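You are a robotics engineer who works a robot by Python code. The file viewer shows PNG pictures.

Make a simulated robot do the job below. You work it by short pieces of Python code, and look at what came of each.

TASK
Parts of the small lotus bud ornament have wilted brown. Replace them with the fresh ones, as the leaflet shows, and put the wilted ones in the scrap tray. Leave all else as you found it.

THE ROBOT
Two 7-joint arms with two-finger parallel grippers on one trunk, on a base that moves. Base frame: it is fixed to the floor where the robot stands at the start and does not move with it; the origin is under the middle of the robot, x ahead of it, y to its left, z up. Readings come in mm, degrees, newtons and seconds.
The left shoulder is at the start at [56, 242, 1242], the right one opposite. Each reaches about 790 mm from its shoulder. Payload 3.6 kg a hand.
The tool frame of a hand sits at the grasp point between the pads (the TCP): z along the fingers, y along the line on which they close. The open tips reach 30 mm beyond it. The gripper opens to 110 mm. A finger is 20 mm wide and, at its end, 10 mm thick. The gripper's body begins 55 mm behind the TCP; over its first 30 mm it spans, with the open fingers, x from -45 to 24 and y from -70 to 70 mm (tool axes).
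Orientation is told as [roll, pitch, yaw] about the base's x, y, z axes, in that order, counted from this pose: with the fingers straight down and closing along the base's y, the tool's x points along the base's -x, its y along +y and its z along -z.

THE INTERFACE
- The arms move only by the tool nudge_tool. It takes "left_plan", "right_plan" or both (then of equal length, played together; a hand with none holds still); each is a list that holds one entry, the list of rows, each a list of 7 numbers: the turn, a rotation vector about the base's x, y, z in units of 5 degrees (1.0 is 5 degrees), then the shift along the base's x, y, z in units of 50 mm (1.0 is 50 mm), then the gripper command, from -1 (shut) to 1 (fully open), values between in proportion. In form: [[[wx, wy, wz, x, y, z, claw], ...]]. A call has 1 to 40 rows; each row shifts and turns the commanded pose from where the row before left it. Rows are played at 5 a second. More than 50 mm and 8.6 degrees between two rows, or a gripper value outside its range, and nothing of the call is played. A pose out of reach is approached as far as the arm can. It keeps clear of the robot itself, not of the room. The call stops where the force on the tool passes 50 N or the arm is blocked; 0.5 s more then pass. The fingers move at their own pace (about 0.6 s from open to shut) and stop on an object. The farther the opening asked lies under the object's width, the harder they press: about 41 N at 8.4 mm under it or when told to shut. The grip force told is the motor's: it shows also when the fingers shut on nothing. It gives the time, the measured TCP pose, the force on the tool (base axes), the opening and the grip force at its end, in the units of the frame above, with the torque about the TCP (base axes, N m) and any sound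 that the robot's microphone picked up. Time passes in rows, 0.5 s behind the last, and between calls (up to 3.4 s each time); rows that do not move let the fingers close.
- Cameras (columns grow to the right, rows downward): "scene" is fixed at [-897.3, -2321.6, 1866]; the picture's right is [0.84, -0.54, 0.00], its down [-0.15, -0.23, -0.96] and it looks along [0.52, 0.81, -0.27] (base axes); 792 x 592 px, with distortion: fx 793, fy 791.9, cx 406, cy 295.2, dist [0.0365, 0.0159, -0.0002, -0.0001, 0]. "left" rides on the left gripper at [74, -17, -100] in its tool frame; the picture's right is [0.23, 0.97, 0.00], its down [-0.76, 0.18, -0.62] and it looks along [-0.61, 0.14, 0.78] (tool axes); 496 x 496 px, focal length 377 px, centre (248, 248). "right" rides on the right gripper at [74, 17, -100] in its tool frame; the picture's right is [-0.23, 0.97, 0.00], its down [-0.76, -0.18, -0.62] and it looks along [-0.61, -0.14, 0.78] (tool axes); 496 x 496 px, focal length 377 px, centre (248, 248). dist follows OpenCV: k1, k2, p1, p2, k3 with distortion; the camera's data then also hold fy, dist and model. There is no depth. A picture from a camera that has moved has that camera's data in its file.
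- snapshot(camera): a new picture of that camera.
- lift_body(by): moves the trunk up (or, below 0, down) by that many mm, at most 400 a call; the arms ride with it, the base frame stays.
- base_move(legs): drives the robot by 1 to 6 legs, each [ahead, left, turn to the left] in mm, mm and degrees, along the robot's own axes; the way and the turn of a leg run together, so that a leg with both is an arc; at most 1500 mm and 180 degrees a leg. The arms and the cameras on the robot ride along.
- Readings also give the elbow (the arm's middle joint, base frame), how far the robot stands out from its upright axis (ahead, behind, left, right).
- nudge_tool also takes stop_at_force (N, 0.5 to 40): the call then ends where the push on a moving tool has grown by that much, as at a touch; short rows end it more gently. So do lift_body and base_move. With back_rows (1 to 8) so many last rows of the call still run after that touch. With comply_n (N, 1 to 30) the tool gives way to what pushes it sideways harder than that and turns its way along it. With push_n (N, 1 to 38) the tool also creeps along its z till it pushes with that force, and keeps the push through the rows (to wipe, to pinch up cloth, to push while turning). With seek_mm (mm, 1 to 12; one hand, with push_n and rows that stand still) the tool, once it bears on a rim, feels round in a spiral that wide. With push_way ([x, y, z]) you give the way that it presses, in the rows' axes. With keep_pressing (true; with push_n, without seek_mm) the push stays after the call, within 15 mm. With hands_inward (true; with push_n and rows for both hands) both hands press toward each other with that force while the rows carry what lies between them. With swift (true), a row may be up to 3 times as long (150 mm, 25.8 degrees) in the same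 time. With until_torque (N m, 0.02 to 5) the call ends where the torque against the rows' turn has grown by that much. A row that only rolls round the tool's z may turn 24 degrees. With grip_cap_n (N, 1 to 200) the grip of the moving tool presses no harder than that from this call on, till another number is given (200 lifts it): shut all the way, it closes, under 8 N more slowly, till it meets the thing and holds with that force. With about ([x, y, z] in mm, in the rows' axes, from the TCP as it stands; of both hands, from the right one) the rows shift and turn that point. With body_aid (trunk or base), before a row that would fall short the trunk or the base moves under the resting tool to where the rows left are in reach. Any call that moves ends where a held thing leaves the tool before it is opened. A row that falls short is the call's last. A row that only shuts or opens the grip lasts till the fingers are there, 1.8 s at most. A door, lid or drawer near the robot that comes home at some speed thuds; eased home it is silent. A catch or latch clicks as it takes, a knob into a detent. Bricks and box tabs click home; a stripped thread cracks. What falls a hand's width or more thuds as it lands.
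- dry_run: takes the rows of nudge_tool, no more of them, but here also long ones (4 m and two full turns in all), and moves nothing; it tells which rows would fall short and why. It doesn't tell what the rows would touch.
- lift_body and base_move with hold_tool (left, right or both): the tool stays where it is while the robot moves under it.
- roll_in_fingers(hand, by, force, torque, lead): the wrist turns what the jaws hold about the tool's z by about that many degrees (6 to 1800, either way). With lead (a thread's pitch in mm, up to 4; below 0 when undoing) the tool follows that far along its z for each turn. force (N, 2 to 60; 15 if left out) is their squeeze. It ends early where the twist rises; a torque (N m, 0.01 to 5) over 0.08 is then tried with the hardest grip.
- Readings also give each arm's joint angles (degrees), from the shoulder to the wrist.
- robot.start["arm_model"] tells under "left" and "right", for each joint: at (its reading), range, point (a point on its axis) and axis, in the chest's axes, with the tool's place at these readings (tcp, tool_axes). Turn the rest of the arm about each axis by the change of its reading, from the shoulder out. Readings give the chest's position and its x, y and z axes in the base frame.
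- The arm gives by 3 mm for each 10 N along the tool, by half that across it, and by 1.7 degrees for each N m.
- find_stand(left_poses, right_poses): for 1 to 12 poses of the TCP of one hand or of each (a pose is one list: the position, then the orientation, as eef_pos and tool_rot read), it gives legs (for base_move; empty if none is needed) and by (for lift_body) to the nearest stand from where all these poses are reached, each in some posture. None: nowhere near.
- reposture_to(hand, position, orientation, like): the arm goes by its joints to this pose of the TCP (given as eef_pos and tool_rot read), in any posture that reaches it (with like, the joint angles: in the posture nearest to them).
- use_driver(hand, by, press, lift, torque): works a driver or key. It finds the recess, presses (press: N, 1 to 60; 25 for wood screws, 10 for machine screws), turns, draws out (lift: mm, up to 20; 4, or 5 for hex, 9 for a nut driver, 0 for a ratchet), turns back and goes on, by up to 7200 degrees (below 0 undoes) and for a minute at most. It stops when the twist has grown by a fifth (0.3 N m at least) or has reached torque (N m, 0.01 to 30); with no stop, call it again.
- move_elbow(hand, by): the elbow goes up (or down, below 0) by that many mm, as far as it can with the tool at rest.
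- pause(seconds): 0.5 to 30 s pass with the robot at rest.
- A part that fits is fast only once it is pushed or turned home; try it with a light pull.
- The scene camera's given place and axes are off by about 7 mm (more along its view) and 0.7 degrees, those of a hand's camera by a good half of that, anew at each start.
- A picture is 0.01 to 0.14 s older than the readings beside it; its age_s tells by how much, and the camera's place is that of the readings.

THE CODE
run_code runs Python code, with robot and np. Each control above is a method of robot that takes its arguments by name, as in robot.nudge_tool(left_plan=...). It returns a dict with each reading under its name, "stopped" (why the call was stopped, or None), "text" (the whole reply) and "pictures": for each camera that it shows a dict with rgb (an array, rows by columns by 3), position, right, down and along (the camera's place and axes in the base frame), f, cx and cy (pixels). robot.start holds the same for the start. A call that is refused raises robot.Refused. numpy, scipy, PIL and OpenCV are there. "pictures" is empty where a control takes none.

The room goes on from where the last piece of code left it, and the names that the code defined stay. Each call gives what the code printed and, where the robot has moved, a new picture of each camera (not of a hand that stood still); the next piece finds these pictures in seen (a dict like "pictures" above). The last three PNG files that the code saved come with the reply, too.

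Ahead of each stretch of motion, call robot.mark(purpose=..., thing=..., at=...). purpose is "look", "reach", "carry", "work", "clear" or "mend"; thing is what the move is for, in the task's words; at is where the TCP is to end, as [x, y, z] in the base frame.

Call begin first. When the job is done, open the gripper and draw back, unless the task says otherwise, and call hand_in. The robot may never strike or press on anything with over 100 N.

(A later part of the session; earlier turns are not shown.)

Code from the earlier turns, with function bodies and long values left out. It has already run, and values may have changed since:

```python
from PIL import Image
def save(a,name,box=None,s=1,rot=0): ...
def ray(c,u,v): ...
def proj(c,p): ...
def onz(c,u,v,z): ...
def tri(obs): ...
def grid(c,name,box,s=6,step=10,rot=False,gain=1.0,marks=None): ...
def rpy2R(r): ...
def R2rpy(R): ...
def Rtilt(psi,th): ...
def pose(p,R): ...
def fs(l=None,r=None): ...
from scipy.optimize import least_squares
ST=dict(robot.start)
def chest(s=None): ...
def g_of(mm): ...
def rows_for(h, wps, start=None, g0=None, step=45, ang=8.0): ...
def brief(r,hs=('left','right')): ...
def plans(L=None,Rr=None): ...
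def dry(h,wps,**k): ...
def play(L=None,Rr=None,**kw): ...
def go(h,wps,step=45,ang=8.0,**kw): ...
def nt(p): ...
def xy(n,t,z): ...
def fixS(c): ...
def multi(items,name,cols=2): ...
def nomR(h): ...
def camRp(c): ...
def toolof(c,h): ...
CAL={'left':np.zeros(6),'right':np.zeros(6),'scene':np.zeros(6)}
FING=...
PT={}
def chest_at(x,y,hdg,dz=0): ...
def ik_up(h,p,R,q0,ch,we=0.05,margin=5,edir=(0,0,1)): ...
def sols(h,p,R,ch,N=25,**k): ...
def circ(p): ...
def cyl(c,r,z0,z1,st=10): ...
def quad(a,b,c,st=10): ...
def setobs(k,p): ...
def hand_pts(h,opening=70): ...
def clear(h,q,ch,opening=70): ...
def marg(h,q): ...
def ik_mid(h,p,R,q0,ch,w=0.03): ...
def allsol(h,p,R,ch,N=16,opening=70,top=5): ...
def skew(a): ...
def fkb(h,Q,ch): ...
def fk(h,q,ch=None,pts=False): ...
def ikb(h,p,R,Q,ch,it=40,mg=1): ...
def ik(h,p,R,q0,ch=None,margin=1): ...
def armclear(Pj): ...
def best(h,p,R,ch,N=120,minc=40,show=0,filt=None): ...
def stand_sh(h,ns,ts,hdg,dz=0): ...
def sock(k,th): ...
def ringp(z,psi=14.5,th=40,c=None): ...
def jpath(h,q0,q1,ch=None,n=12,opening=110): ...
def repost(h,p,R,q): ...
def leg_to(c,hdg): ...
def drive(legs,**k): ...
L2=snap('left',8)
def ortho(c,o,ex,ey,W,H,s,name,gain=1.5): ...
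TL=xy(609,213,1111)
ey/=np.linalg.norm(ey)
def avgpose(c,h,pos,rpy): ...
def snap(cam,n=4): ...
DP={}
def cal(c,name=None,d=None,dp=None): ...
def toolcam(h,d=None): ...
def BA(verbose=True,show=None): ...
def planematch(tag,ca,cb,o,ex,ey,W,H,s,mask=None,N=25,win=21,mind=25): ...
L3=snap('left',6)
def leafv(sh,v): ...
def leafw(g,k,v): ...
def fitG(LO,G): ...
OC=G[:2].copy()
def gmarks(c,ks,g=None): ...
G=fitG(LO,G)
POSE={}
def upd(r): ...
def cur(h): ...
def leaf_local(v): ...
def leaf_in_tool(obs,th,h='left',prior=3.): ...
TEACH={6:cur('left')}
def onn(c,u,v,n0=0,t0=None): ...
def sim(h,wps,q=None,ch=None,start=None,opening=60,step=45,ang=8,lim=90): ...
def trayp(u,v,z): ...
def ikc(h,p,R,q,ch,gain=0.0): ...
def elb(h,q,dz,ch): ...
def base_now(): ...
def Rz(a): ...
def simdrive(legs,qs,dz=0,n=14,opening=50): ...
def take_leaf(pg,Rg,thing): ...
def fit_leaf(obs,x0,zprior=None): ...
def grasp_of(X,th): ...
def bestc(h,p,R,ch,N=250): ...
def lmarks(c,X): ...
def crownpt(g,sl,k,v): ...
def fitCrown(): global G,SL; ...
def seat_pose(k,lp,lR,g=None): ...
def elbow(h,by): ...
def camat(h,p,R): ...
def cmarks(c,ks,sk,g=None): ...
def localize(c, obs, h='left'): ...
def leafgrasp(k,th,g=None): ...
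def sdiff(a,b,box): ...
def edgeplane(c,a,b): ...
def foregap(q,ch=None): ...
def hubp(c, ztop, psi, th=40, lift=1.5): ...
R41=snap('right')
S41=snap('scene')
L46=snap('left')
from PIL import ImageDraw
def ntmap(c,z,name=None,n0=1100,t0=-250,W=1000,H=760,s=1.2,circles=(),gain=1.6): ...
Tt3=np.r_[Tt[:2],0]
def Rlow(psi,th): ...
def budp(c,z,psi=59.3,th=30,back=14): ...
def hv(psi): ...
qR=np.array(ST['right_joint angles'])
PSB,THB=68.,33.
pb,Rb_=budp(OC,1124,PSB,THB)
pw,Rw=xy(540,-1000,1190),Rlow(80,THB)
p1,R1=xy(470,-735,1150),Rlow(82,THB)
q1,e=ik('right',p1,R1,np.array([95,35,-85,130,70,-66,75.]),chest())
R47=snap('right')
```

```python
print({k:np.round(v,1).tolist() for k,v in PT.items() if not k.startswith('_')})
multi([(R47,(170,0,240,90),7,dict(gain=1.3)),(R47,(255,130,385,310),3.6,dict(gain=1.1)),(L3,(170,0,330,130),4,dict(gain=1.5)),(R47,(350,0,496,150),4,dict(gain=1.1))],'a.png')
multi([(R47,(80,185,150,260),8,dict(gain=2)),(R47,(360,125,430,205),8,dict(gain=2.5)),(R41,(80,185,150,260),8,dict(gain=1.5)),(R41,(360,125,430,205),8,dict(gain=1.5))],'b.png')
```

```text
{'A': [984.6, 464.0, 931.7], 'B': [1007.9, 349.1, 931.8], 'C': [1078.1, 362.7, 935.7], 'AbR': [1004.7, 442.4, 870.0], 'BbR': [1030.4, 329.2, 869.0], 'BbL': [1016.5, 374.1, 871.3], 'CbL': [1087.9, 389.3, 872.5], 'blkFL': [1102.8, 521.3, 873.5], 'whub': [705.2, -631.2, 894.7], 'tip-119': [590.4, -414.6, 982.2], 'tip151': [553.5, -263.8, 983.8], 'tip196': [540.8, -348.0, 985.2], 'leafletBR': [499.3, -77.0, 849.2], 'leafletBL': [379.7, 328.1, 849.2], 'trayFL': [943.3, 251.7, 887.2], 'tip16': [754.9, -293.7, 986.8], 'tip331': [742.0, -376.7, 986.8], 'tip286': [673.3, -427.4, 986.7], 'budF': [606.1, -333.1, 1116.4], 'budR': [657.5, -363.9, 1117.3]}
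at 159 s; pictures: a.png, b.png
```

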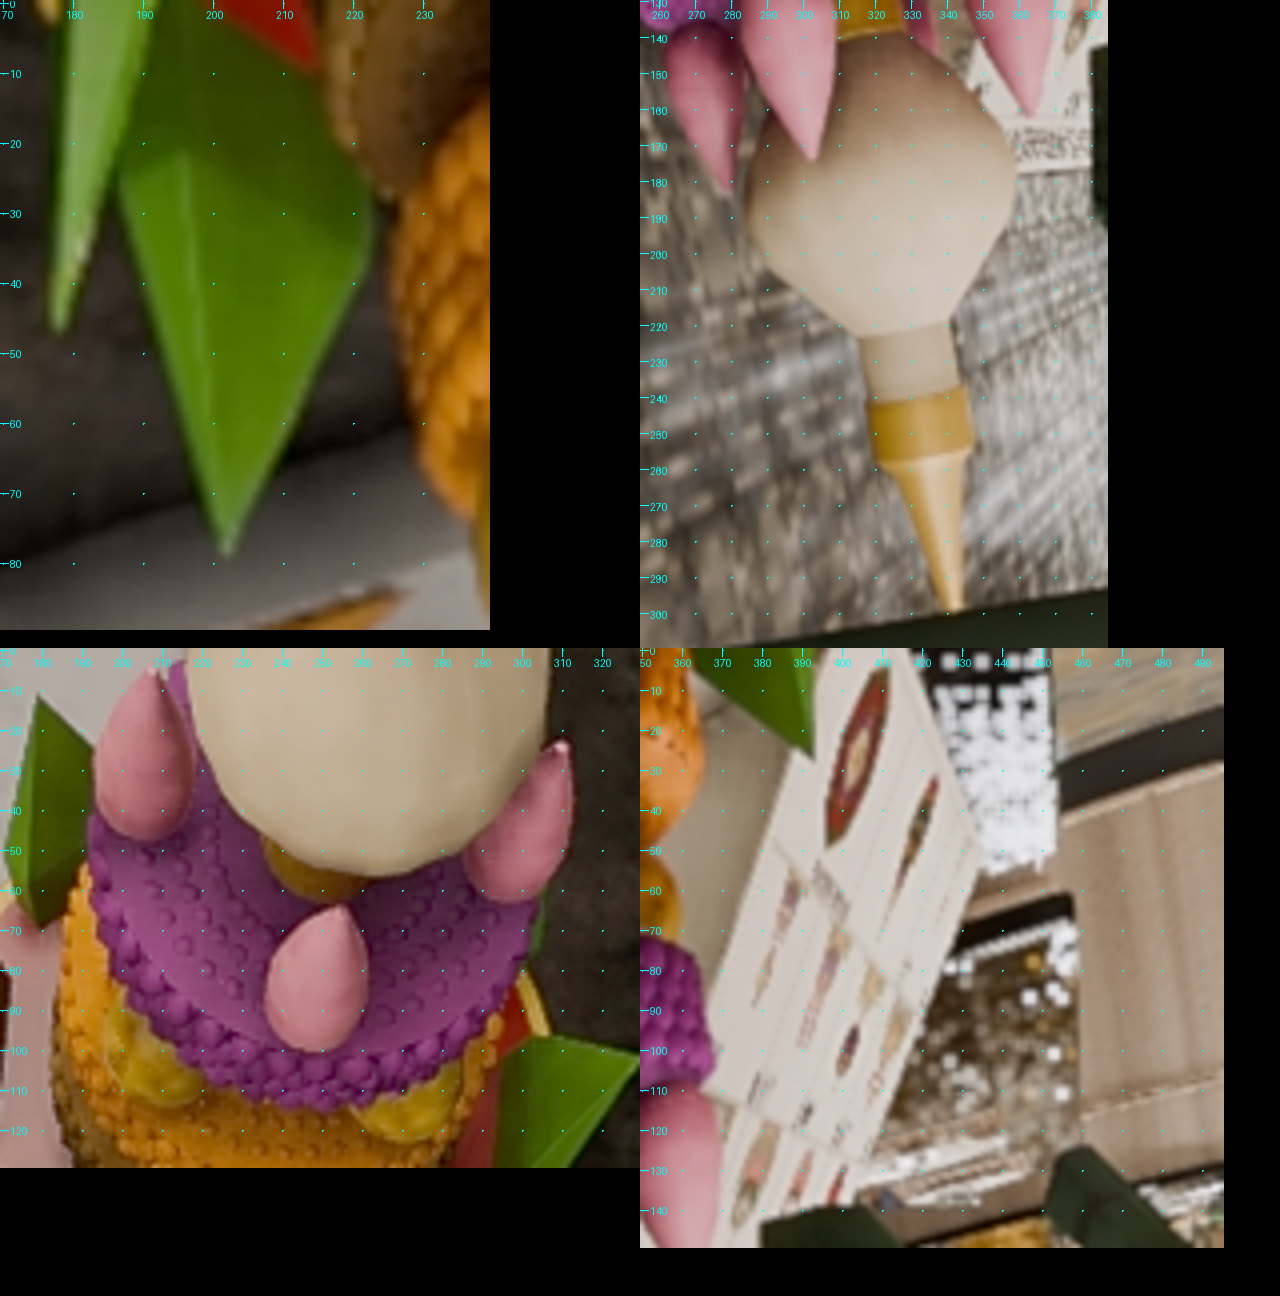

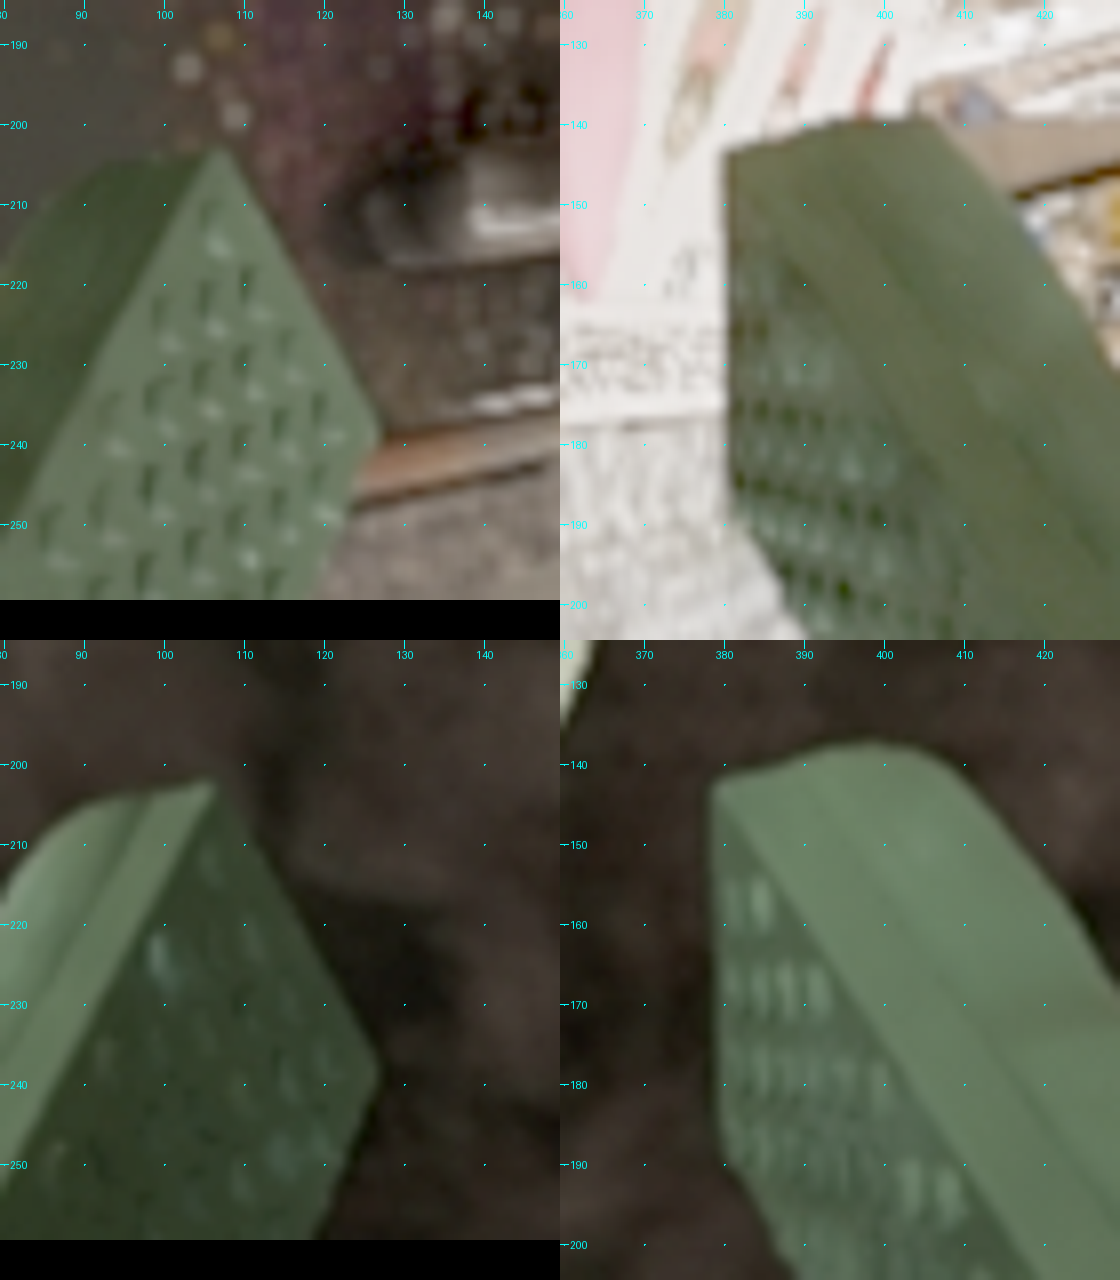

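```python
FING['right']=[((1,-55),(106.3,202.5)),((-1,-55),(126.8,238.5)),((1,55),(379,142.3)),((-1,55),(379.5,188.5))]
RO=[(R47,[(leafw(G,0,'t'),202,79.5),(leafw(G,7,'t'),177.7,47.5),(leafw(G,4,'t'),393,27),(leafw(G,0,'mi+'),222.5,34.5),(leafw(G,0,'mi-'),196,21),(PT['budF'],363,162),(PT['budR'],302.3,174),(PT['leafletBL'],434.5,51)])]
def calR():
    def f(x):
        d=x[:7];r=[d/np.array([.35,.35,.35,3,3,8,0.7])]
        c=toolcam('right',d);r.append((proj(c,[[sx*10,y*109.7/110,30] for (sx,y),uv in FING['right']])-[uv for _,uv in FING['right']]).ravel()/0.8)
        for i,(pic,ob) in enumerate(RO):
            dp=x[7+6*i:13+6*i];cc=cal(pic,'right',d,dp);r.append(dp/np.array([.07,.07,.07,.55,.55,.55]))
            r.append((proj(cc,np.array([o[0] for o in ob]))-np.array([o[1:] for o in ob])).ravel()/0.8)
        return np.concatenate(r)
    s=least_squares(f,np.r_[CAL['right'],np.zeros(6*len(RO))],loss='soft_l1');CAL['right']=s.x[:7].copy()
    for i,(pic,ob) in enumerate(RO): DP[id(pic)]=s.x[7+6*i:13+6*i].copy()
    print(np.round(s.x,2).tolist());print(np.round(s.fun[7:]*0.8,1).tolist())
calR()
def axisview(pic,name,z0=1000,z1=1260,W=180,s=4,c0=None,gain=1.2):
    cc=cal(pic);c0=OC if c0 is None else c0;d=np.r_[c0[:2]-cc['position'][:2],0];d/=np.linalg.norm(d);ex=np.cross(d,[0,0,1.])
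    im=Image.fromarray(ortho(cc,np.r_[c0[:2],z1]-ex*W/2,ex,[0,0,-1.],W,z1-z0,s,None,gain));dr=ImageDraw.Draw(im)
    for z in range(z1//10*10,z0,-10):
        dr.text((2,(z1-z)*s-5),str(z),fill=(0,255,255))
        for x in range(-(W//20)*10,W//2,10): X=(x+W/2)*s;Y=(z1-z)*s;dr.ellipse([X-1,Y-1,X+1,Y+1],fill=(0,80,255) if x else (255,0,0))
    im.save(name);print('view from',np.round(nt(cc['position'])),'ex',np.round(ex,2).tolist())
axisview(R47,'a.png',z0=970)
```

```text
[-0.23, -0.42, 0.34, 3.74, -0.66, -3.54, -0.84, -0.01, -0.03, 0.0, -0.19, 0.18, -1.06]
[0.3, -1.2, 0.6, 0.3, -0.5, 0.1, -0.0, 0.1, -0.2, -0.3, 0.0, -0.3, 0.3, -1.5, -0.5, -0.5, -0.5, -0.9, 26.7, -47.7, -0.5, 1.6, -0.2, 0.1, -0.4, 1.3, 0.5, 1.0, -0.0, 0.6]
view from [ 397. -843. 1143.] ex [1.0, -0.07, 0.0]
at 159 s; pictures: a.png
```

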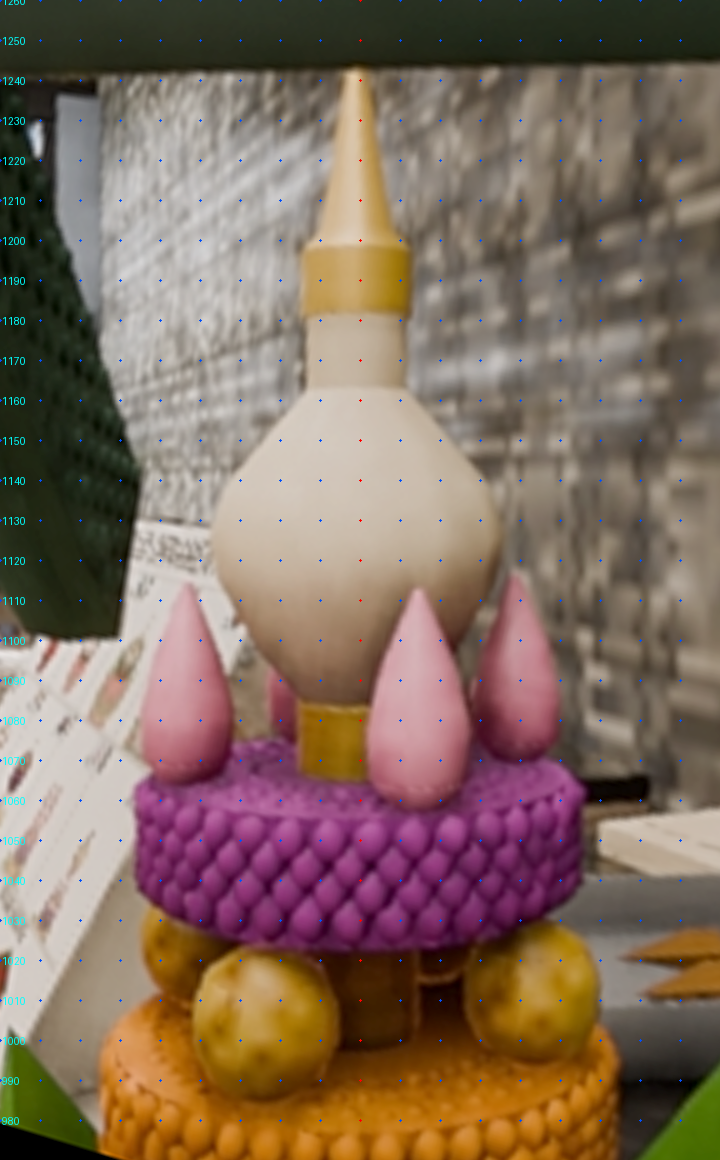

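```python
RO[0][1][2]=(leafw(G,3,'t'),393,27);calR()
pb,Rb_=budp(OC,1127,PSB,THB)
wps=[(pb-70*hv(PSB)+[0,0,14],Rb_,g_of(92))]
sim('right',wps+[(pb,Rb_,None)],opening=92,lim=60)
r=go('right',wps,step=40)
R48=snap('right');axisview(R48,'a.png',z0=1020,z1=1220)
print(POSE['right'][0]-wps[0][0])
```

```text
[-0.31, -0.55, 0.42, 4.11, -0.95, -2.58, -1.3, -0.02, -0.03, 0.01, -0.17, 0.3, -0.18]
[0.1, -0.8, 0.5, 0.6, -0.4, -0.1, 0.2, 0.0, -0.2, -0.3, 0.1, -0.2, 0.4, -0.3, -0.4, -0.8, -0.6, -1.4, 0.1, 1.0, -0.4, 1.1, -0.2, -0.3, 0.1, 0.6, 0.8, 0.5, 0.2, -0.0]
[ 479. -556. 1149.] 5 r q [ 94.   3. -85.  99.  60. -84.  95.] err 0.0 dq 9 E [ 475. -953. 1229.] {'stack': (34, 'hand')}
[ 523. -501. 1135.] 2 r q [ 93.  -5. -86.  78.  57. -71.  82.] err 0.0 dq 11 E [ 456. -913. 1222.] {'stack': (2, 'hand')}
t 160.6 stopped None
right [619.8, -396.6, 1147.1] [0.0, -57.2, 68.3] F [0.0, -0.2, 0.1] T [-0.02, 0.04, 0.0] open 91.9 grip 0.0 q [ 94.   4. -86.  99.  60. -83.  94.] elb [726.6, -778.1, 1229.7]
  > right joints allow a turn about the tool's z of: [120.0, -320.0]
view from [ 386. -642. 1140.] ex [0.89, -0.46, 0.0]
[ 2.5 -0.1 -1.5]
at 161 s; pictures: scene, right, a.png
```

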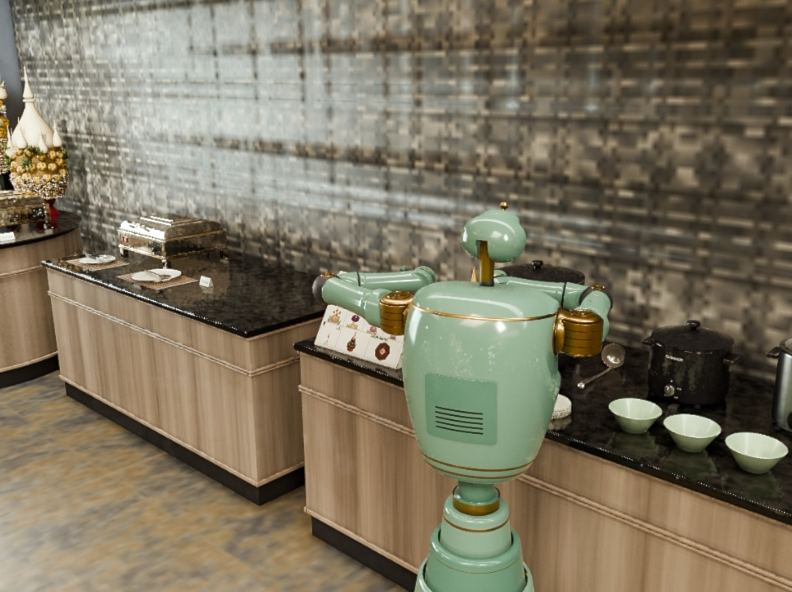

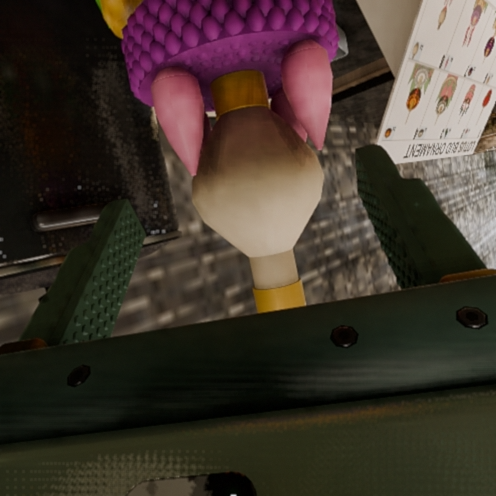

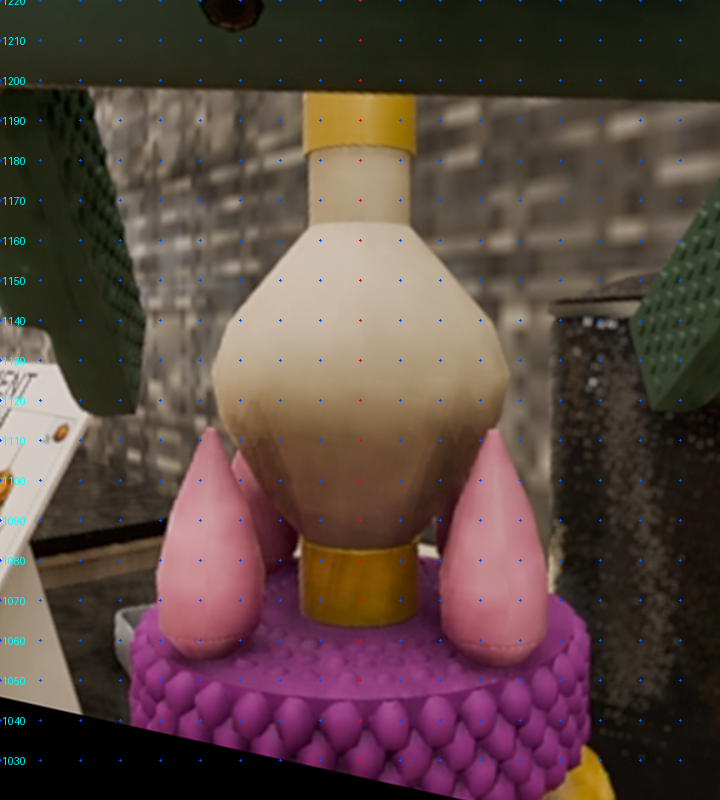

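```python
r=go('right',[(pb-25*hv(PSB)+[0,0,6],Rb_,None,25),(pb,Rb_,None,14)])
R49=snap('right');axisview(R49,'a.png',z0=1040,z1=1200,W=140,s=5)
p_,R_=POSE['right'];print(p_-pb, 'axis in tool',R_.T@(np.r_[OC,1126]-p_))
```

```text
t 162.3 stopped None
right [643.2, -328.8, 1136.2] [0.0, -57.1, 67.8] F [0.1, 0.2, 0.3] T [-0.04, 0.03, 0.0] open 91.9 grip 0.1 q [ 93.  -5. -86.  78.  57. -71.  82.] elb [697.6, -739.8, 1222.2]
  > right joints allow a turn about the tool's z of: [120.0, -290.0]
view from [ 427. -583. 1128.] ex [0.85, -0.53, 0.0]
[-0.3  2.8  1.6] axis in tool [ 3.6 -1.3 13.3]
at 162 s; pictures: scene, right, a.png
```

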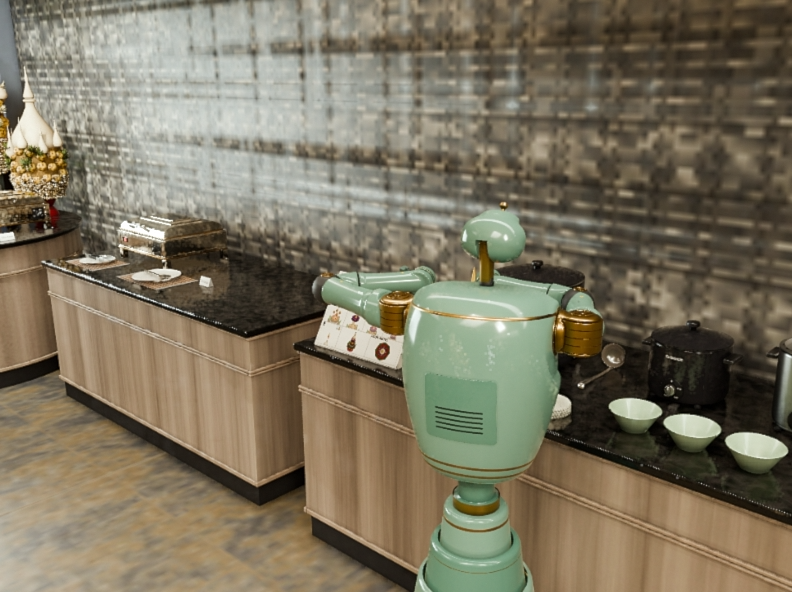

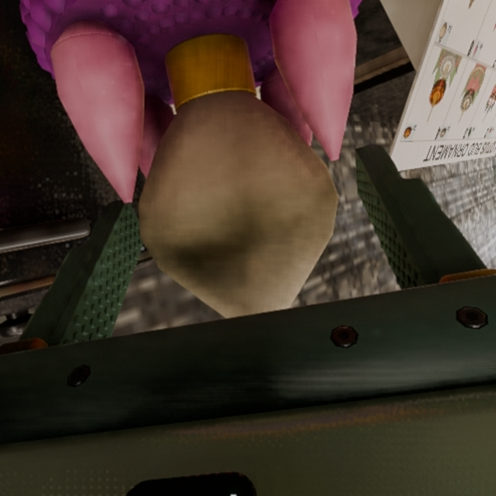

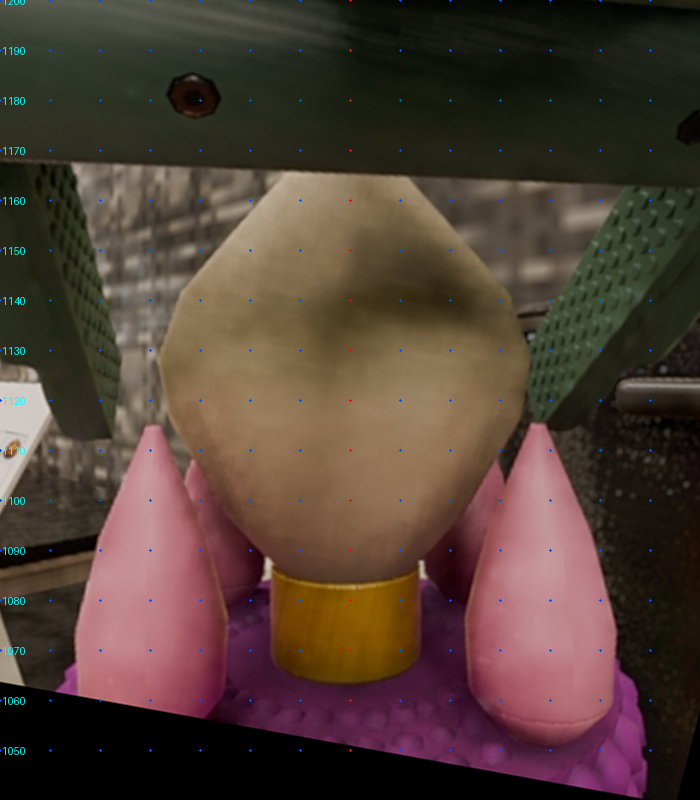

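```python
p_,R_=POSE['right']
rows=rows_for('right',[(p_-2.0*R_[:,1],R_,g_of(80))])+[[0,0,0,0,0,0,-1.]]
r=play(None,rows,grip_cap_n=30)
R50=snap('right');axisview(R50,'a.png',z0=1040,z1=1200,W=140,s=5)
TEACH['bud']=POSE['right'];print(POSE['right'][0])
```

```text
t 163.4 stopped None
right [643.3, -330.0, 1135.3] [0.1, -57.0, 67.9] F [-0.3, 2.5, 0.7] T [-0.02, -0.01, 0.04] open 70.6 grip 26.0 q [ 93.  -5. -86.  78.  57. -71.  82.] elb [694.5, -745.8, 1219.4]
  > right joints allow a turn about the tool's z of: [120.0, -290.0]
view from [ 427. -584. 1127.] ex [0.85, -0.52, 0.0]
[ 643.3 -330.  1135.3]
at 163 s; pictures: scene, right, a.png
```

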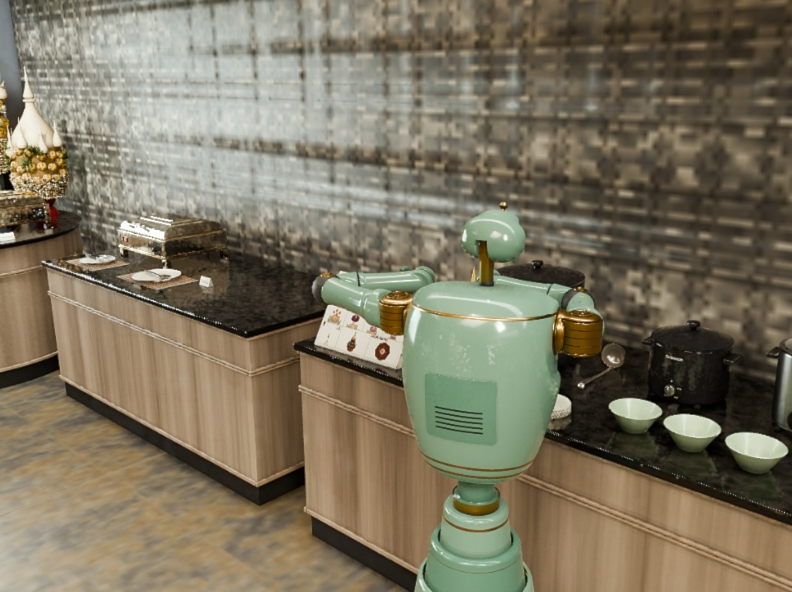

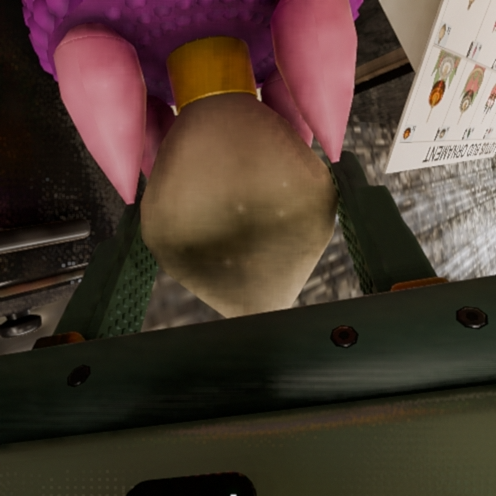

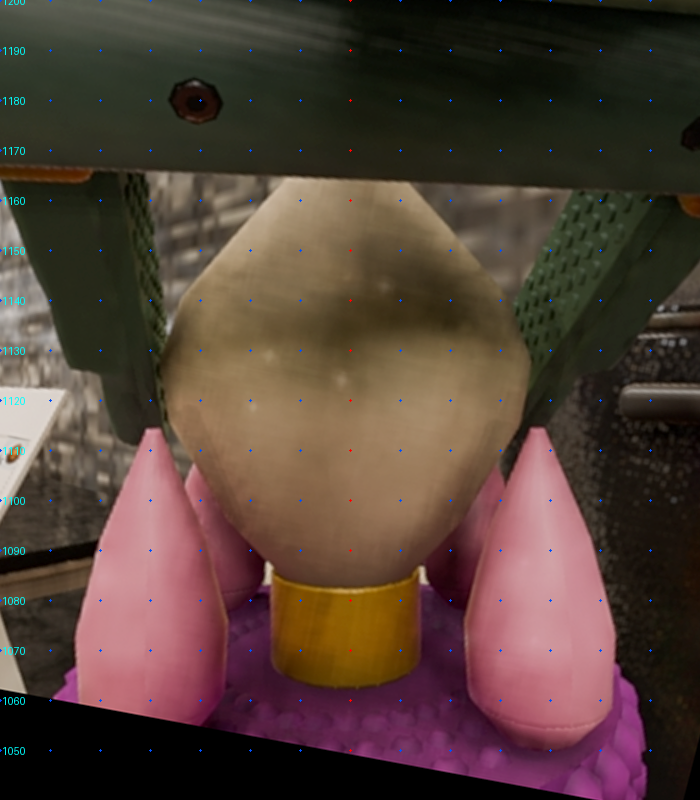

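```python
robot.mark(purpose="carry",thing="lotus bud with its finial",at=[float(a) for a in pw])
p_,R_=POSE['right']
r=go('right',[(p_+[0,0.4,72],R_,None,9)],stop_at_force=6)
R51=snap('right');S51=snap('scene');axisview(R51,'a.png',z0=1090,z1=1270,W=140,s=5)
print(POSE['right'][0]-p_)
```

```text
t 164.4 stopped stopped in row 2 (right hand): the force on the tool changed by as much as was asked; the commanded pose now lies on the row's line, as far along as the tool got
right [643.3, -330.0, 1135.4] [0.2, -57.0, 67.9] F [-1.5, 4.0, -0.1] T [-0.05, -0.01, 0.02] open 70.5 grip 26.1 q [ 93.  -5. -85.  78.  57. -71.  82.] elb [694.5, -745.8, 1219.4]
  > right joints allow a turn about the tool's z of: [120.0, -290.0]
  > stopped in row 2 (right hand): the force on the tool changed by as much as was asked; the commanded pose now lies on the row's line, as far along as the tool got
view from [ 427. -584. 1128.] ex [0.85, -0.52, 0.0]
[0.  0.  0.1]
at 164 s; pictures: scene, a.png
```

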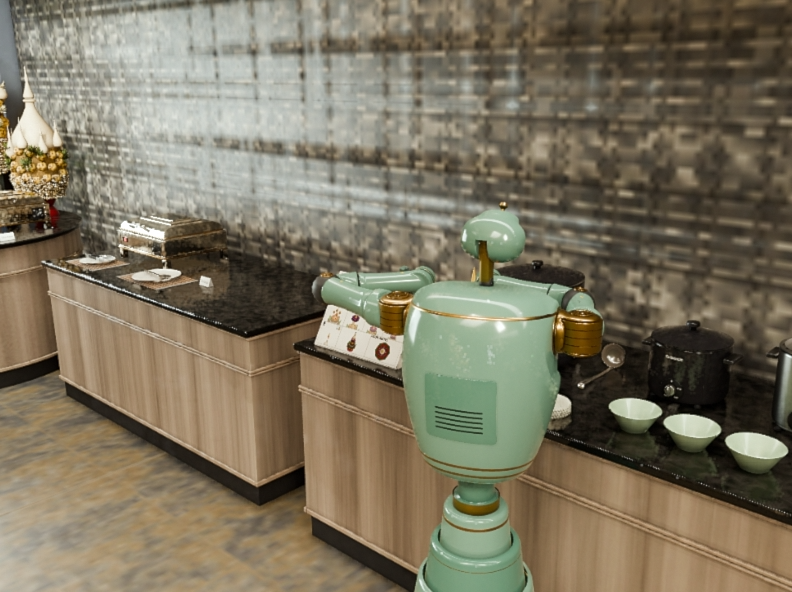

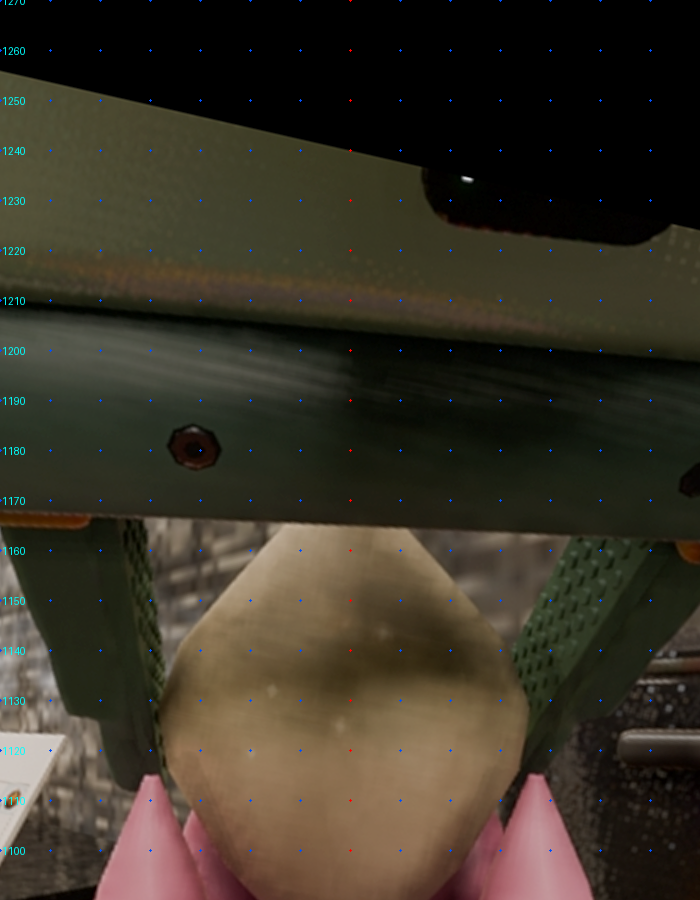

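```python
Sx=snap('scene',8)
multi([(S41,(312,265,382,365),7,dict(step=20)),(R48,(375,0,496,170),4.5,dict(step=50,rot=True))],'a.png')
im=ortho(cal(L2),TL,-Tt3,ey,430,310,3,'b.png',1.4)
```

```text
at 164 s; pictures: a.png, b.png
```

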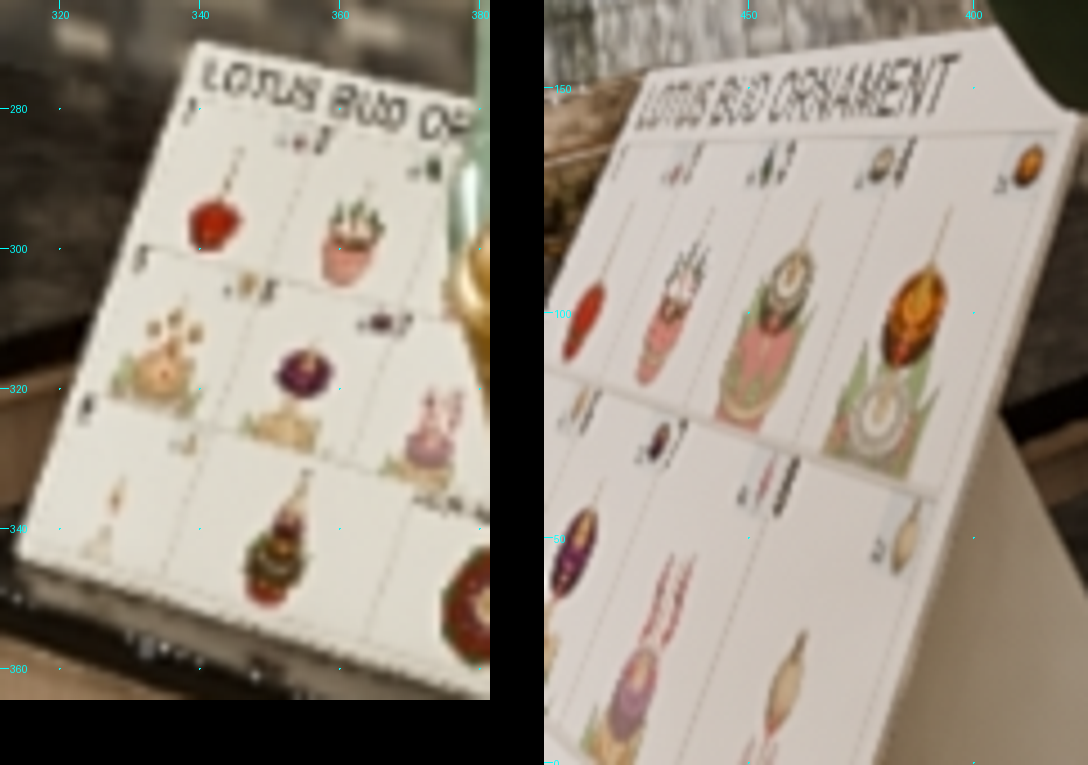

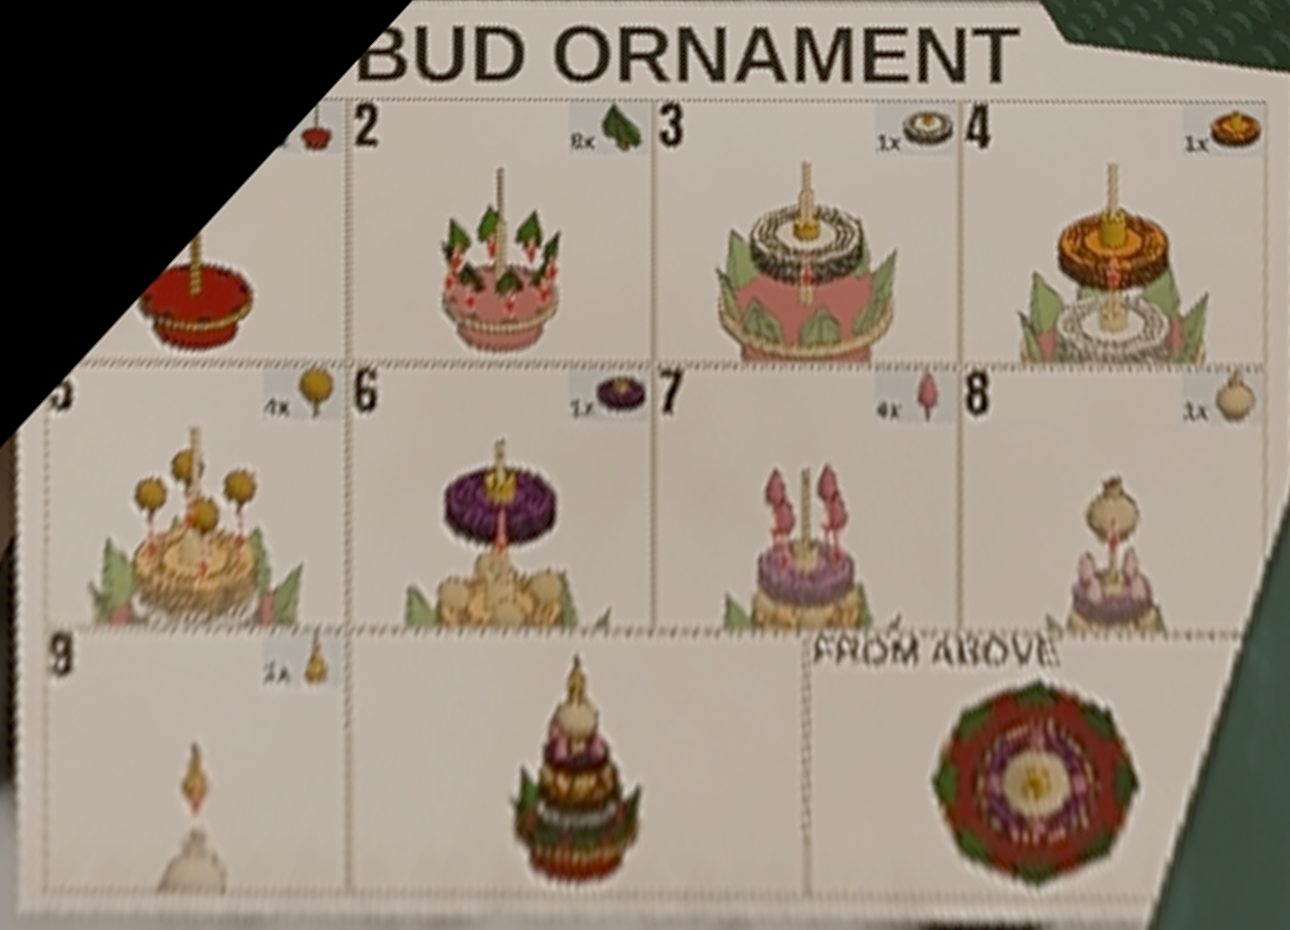

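```python
def armpts(h,q,opening):
    p,R,Pj=fk(h,q,chest(),True);hp=hand_pts(h,opening);f=np.linspace(0,1,14)[:,None]
    P_=np.r_[p+hp[:,:3]@R.T,Pj[1]+f*(Pj[3]-Pj[1]),Pj[3]+f*(Pj[5]-Pj[3])];r=np.r_[hp[:,3],np.linspace(50,40,13),49,np.full(13,40.),46]
    return P_,r
def armgap(ql,qr,ol=45,orr=71):
    A,ra=armpts('left',ql,ol);B,rb=armpts('right',qr,orr);D=np.linalg.norm(A[:,None]-B[None],axis=2)-ra[:,None]-rb[None];i,j=np.unravel_index(D.argmin(),D.shape);return round(D.min()),np.round(nt(A[i])).tolist()
qRb=np.array(ST['right_joint angles'])
def finp(c,zb,psi,th):
    # finial's collar bottom at zb; lowest pad corner 2 mm above it
    R=Rtilt(psi,th);t=np.radians(th);x=-10*np.cos(t)**2*0-min(10,3+ (90-th)*0.14)*(th<90)
    low=(np.array([-10,0,30.])-np.array([x,0,30.]))@R[2]
    return np.r_[c[:2],zb+2-low]-R@np.array([x,0,30.]),R
for psi,th in[(14,80),(-10,80),(-30,75),(-30,60),(-50,45),(-10,90)]:
    pf_,Rf_=finp(OC,1181,psi,th);print('psi,th',psi,th,np.round(nt(pf_)))
    q=sim('left',[(xy(440,-380,1270),Rtilt(psi+20,th-10),None),(pf_+[0,0,45]-30*hv(psi),Rf_,None),(pf_,Rf_,None)],opening=50,lim=-100);print('   gap',armgap(q,qRb))
    pk,Rk=finp(xy(480,-690,0),846,0,th)
    sim('left',[(pf_+[0,0,60],Rf_,None)],q=q,opening=50,lim=-100)
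```

```text
psi,th 14 80 [ 529. -492. 1214.]
[ 440. -380. 1270.] 7 r q [ 117.   53.  -80.   91.  135. -125.  -99.] err 0.0 dq 10 E [ 133. -325. 1315.] {}
[ 499. -490. 1259.] 3 r q [ 116.   33.  -81.   78.  145. -129. -108.] err 0.0 dq 7 E [ 222. -384. 1332.] {}
[ 529. -492. 1214.] 2 r q [ 109.   30.  -79.   75.  136. -125. -113.] err 0.0 dq 5 E [ 243. -392. 1302.] {}
   gap (3, [523.0, -523.0, 1215.0])
[ 529. -492. 1274.] 2 r q [ 116.   27.  -81.   66.  144. -132. -112.] err 0.0 dq 5 E [ 246. -411. 1340.] {}
psi,th -10 80 [ 529. -491. 1214.]
[ 440. -380. 1270.] 9 r q [ 115.   55.  -78.   88.  139. -122. -127.] err 0.0 dq 12 E [ 128. -321. 1308.] {}
[ 503. -478. 1259.] 3 r q [ 115.   34.  -81.   74.  147. -129. -136.] err 0.0 dq 7 E [ 221. -382. 1329.] {}
[ 529. -491. 1214.] 2 r q [ 109.   31.  -79.   72.  139. -124. -139.] err 0.0 dq 4 E [ 242. -391. 1302.] {}
   gap (1, [515.0, -515.0, 1200.0])
[ 529. -491. 1274.] 2 r q [ 116.   27.  -81.   63.  147. -131. -137.] err 0.0 dq 5 E [ 246. -411. 1339.] {}
psi,th -30 75 [ 528. -490. 1215.]
[ 440. -380. 1270.] 11 r q [ 113.   57.  -76.   86.  143. -116. -153.] err 0.0 dq 12 E [ 118. -316. 1299.] {}
[ 508. -468. 1260.] 3 r q [ 114.   35.  -79.   70.  148. -126. -161.] err 0.0 dq 8 E [ 217. -376. 1322.] {}
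[ 528. -490. 1215.] 2 r q [ 108.   33.  -78.   72.  141. -119. -163.] err 0.0 dq 4 E [ 233. -382. 1296.] {}
   gap (1, [514.0, -515.0, 1202.0])
[ 528. -490. 1275.] 2 r q [ 115.   29.  -80.   63.  149. -127. -161.] err 0.0 dq 5 E [ 239. -400. 1334.] {}
psi,th -30 60 [ 524. -485. 1214.]
[ 440. -380. 1270.] 11 r q [ 109.   66.  -73.   94.  136.  -94. -165.] err 0.0 dq 12 E [  77. -302. 1277.] {}
[ 503. -463. 1259.] 3 r q [ 108.   44.  -74.   79.  143. -108. -171.] err 0.0 dq 8 E [ 184. -344. 1295.] {}
[ 524. -485. 1214.] 2 r q [ 100.   42.  -70.   81.  135. -104. -171.] err 0.0 dq 4 E [ 201. -350. 1264.] {}
   gap (1, [498.0, -503.0, 1213.0])
[ 524. -485. 1274.] 2 r q [ 108.   38.  -71.   74.  142. -112. -168.] err 0.0 dq 4 E [ 210. -363. 1300.] {}
psi,th -50 45 [ 524. -478. 1211.]
[ 440. -380. 1270.] 14 r q [  70.   49.  -15.   85.  143. -122. -171.] err 0.0 dq 40 E [ 142. -325. 1169.] {}
[ 512. -451. 1256.] 3 r q [  85.   29.  -25.   64.  149. -145. -171.] err 0.0 dq 9 E [ 243. -384. 1207.] {}
[ 524. -478. 1211.] 2 r q [  76.   24.  -18.   70.  141. -144. -171.] err 0.0 dq 5 E [ 252. -404. 1163.] {}
   gap (4, [507.0, -507.0, 1199.0])
[ 524. -478. 1271.] 2 r q [  86.   25.  -24.   64.  147. -146. -167.] err 0.0 dq 5 E [ 260. -401. 1213.] {}
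psi,th -10 90 [ 530. -492. 1213.]
[ 440. -380. 1270.] 10 r q [ 118.   49.  -83.   80.  150. -135. -121.] err 0.0 dq 11 E [ 153. -336. 1325.] {}
[ 503. -478. 1258.] 3 r q [ 117.   27.  -86.   64.  158. -143. -130.] err 0.0 dq 8 E [ 243. -409. 1342.] {}
[ 530. -492. 1213.] 2 r q [ 110.   24.  -82.   62.  148. -138. -133.] err 0.0 dq 5 E [ 265. -421. 1312.] {}
   gap (1, [513.0, -514.0, 1199.0])
[ 530. -492. 1273.] 2 r q [ 118.   19.  -86.   52.  158. -146. -132.] err 0.0 dq 6 E [ 267. -446. 1351.] {}
at 164 s; pictures: none, as the robot has not moved
```

```python
for psi,th in[(68,90),(55,90),(68,100)]:
    Rf_=Rtilt(psi,th);pf_=np.r_[OC,1183.5]-30*Rf_[:,2];print('psi,th',psi,th,np.round(nt(pf_)))
    wf=[(xy(430,-380,1260),Rtilt(psi,70),None),(pf_+[0,0,85]+12*hv(psi+90),Rf_,None),(pf_+[0,0,45],Rf_,None),(pf_,Rf_,None)]
    q=None
    for w in wf:
        q=sim('left',[w],q=q,opening=50,lim=40);print('   gap',armgap(q,qRb,50))
    pk,Rk=xy(480,-690,846+32.5),Rtilt(30,90)
    sim('left',[(pf_+[0,0,50],Rf_,None),(xy(560,-600,1270),Rtilt(50,90),None),(pk+[0,0,100],Rk,None),(pk,Rk,None)],q=q,opening=50,lim=-100)
Rf_=Rtilt(68,90);pf_=np.r_[OC,1213.5]
dry('left',[(xy(430,-380,1260),Rtilt(68,70),None),(pf_+[0,0,85]+12*hv(158),Rf_,g_of(50)),(pf_+[0,0,45],Rf_,None),(pf_,Rf_,None)])
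```

```text
psi,th 68 90 [ 530. -492. 1214.]
[ 430. -380. 1260.] 4 r q [ 121.   51.  -87.   94.  137. -134.  -58.] err 0.0 dq 15 E [ 141. -332. 1328.] {}
   gap (81, [445.0, -466.0, 1303.0])
[ 521. -484. 1299.] 4 r q [ 121.   19.  -86.   49.  163. -151.  -52.] err 3.6 dq 15 E [ 261. -446. 1364.] {'stack': (17, 'hand')}
   gap (73, [495.0, -467.0, 1276.0])
[ 530. -492. 1258.] 1 r q [ 115.   20.  -82.   55.  156. -146.  -52.] err 0.0 dq 7 E [ 268. -438. 1338.] {'stack': (21, 'hand')}
   gap (39, [551.0, -514.0, 1237.0])
[ 530. -492. 1214.] 1 r q [ 109.   24.  -79.   62.  148. -141.  -53.] err 0.0 dq 8 E [ 267. -421. 1306.] {'stack': (11, 'hand')}
   gap (22, [554.0, -517.0, 1216.0])
[ 530. -492. 1264.] 2 r q [ 116.   20.  -83.   54.  156. -147.  -52.] err 0.0 dq 5 E [ 268. -441. 1341.] {}
[ 560. -600. 1270.] 3 r q [ 115.    3.  -78.   43.  155. -149.  -62.] err 0.0 dq 6 E [ 306. -522. 1345.] {}
[ 480. -690.  979.] 8 r q [  73.   12.  -73.   90.  112. -127.  -68.] err 0.0 dq 13 E [ 288. -479. 1123.] {}
[ 480. -690.  879.] 3 r q [  60.   10.  -71.   82.   93. -117.  -82.] err 0.0 dq 7 E [ 262. -500. 1060.] {}
psi,th 55 90 [ 530. -492. 1214.]
[ 430. -380. 1260.] 5 r q [ 119.   53.  -84.   95.  135. -130.  -73.] err 0.0 dq 11 E [ 133. -326. 1320.] {}
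   gap (77, [451.0, -402.0, 1238.0])
[ 523. -482. 1299.] 4 r q [ 121.   19.  -85.   48.  163. -152.  -65.] err 2.7 dq 16 E [ 263. -449. 1363.] {'stack': (18, 'hand')}
   gap (70, [538.0, -507.0, 1276.0])
[ 530. -492. 1258.] 1 r q [ 115.   20.  -82.   55.  156. -147.  -65.] err 0.0 dq 7 E [ 269. -438. 1337.] {'stack': (21, 'hand')}
   gap (34, [545.0, -518.0, 1237.0])
[ 530. -492. 1214.] 1 r q [ 108.   23.  -79.   62.  148. -142.  -65.] err 0.0 dq 8 E [ 267. -421. 1305.] {'stack': (11, 'hand')}
   gap (16, [547.0, -521.0, 1215.0])
[ 530. -492. 1264.] 2 r q [ 116.   20.  -82.   54.  156. -148.  -64.] err 0.0 dq 5 E [ 269. -441. 1340.] {}
[ 560. -600. 1270.] 3 r q [ 117.    4.  -81.   43.  156. -146.  -65.] err 0.0 dq 6 E [ 304. -522. 1349.] {}
[ 480. -690.  979.] 8 r q [  77.   13.  -78.   90.  113. -121.  -71.] err 0.0 dq 13 E [ 291. -472. 1139.] {}
[ 480. -690.  879.] 3 r q [  64.   11.  -77.   82.   95. -111.  -82.] err 0.0 dq 6 E [ 270. -491. 1077.] {}
psi,th 68 100 [ 533. -487. 1213.]
[ 430. -380. 1260.] 4 r q [ 121.   51.  -87.   94.  137. -134.  -58.] err 0.0 dq 15 E [ 141. -332. 1328.] {}
   gap (81, [445.0, -466.0, 1303.0])
[ 524. -480. 1298.] 4 r q [ 120.   -1.  -81.    3.  163. -163.  -67.] err 31.8 dq 53 E [ 305. -548. 1364.] {'stack': (15, 'hand')}
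   gap (74, [518.0, -464.0, 1266.0])
[ 533. -487. 1258.] 1 r q [ 117.   -2. -103.    3.  163. -163.  -66.] err 134.4 dq 22 E [ 315. -549. 1340.] {}
   gap (72, [315.0, -549.0, 1340.0])
[ 533. -487. 1213.] 3 r q [ 112.   -2.  -85.    3.  163. -159.  -71.] err 25.0 dq 8 E [ 320. -549. 1325.] {'stack': (2, 'hand')}
   gap (41, [524.0, -470.0, 1199.0])
[ 533. -487. 1263.] 2 r q [ 117.   -2.  -81.    3.  163. -163.  -66.] err 76.4 dq 13 E [ 312. -551. 1349.] {}
[ 560. -600. 1270.] 3 r q [ 119.  -15.  -83.    3.  155. -152.  -82.] err 23.8 dq 9 E [ 315. -625. 1355.] {}
[ 480. -690.  979.] 8 r q [  87.  -22.  -90.    3.  128. -114. -123.] err 121.7 dq 6 E [ 332. -655. 1191.] {}
[ 480. -690.  879.] 3 r q [  75.  -22.  -90.    3.  113.  -96. -131.] err 116.3 dq 6 E [ 318. -660. 1134.] {}
10 rows: every row is in reach
at 164 s; pictures: scene
```

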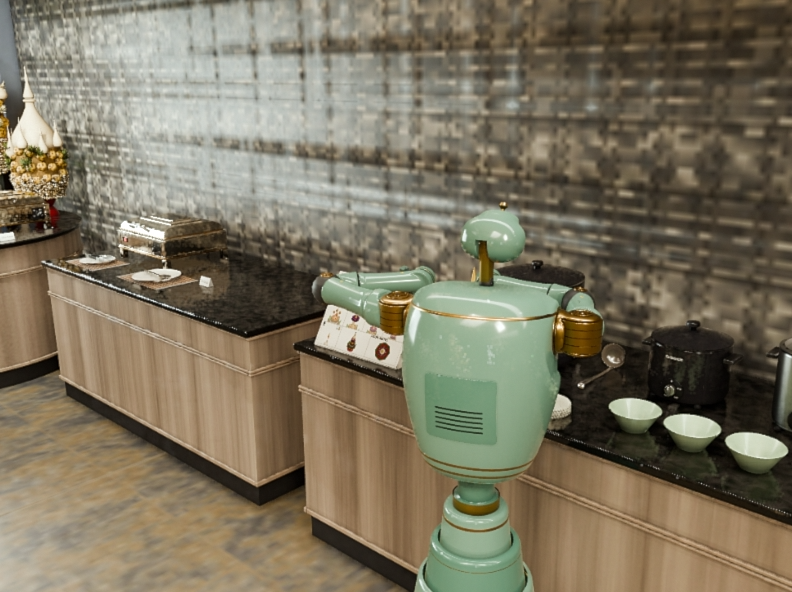

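```python
Rf_=Rtilt(68,90);pf_=np.r_[OC,1213.5]
wf=[(xy(460,-350,1220),Rtilt(70,68),None),(pf_+50*hv(68)+32*hv(158)+[0,0,45],Rtilt(68,86),g_of(52)),(pf_+[0,0,32],Rf_,None,25)]
q=None
for w in wf+[(pf_,Rf_,None)]:
    q=sim('left',[w],q=q,opening=52,lim=60);print('   gap',armgap(q,qRb,52))
dry('left',wf+[(pf_,Rf_,None)])
```

```text
[ 460. -350. 1220.] 4 r q [ 113.   50.  -85.   89.  124. -126.  -65.] err 0.0 dq 12 E [ 155. -331. 1303.] {}
   gap (67, [477.0, -437.0, 1261.0])
[ 536. -433. 1258.] 3 r q [ 118.   23.  -89.   49.  148. -138.  -68.] err 0.0 dq 17 E [ 258. -429. 1346.] {'stack': (34, 'hand')}
   gap (82, [558.0, -455.0, 1236.0])
[ 530. -492. 1245.] 3 r q [ 118.   22.  -91.   57.  154. -136.  -60.] err 0.0 dq 3 E [ 261. -434. 1346.] {'stack': (14, 'hand')}
   gap (30, [551.0, -515.0, 1224.0])
[ 530. -492. 1214.] 1 r q [ 114.   24.  -90.   62.  149. -131.  -60.] err 0.0 dq 5 E [ 260. -421. 1327.] {'stack': (12, 'hand')}
   gap (22, [500.0, -474.0, 1215.0])
11 rows: every row is in reach
at 164 s; pictures: scene
```

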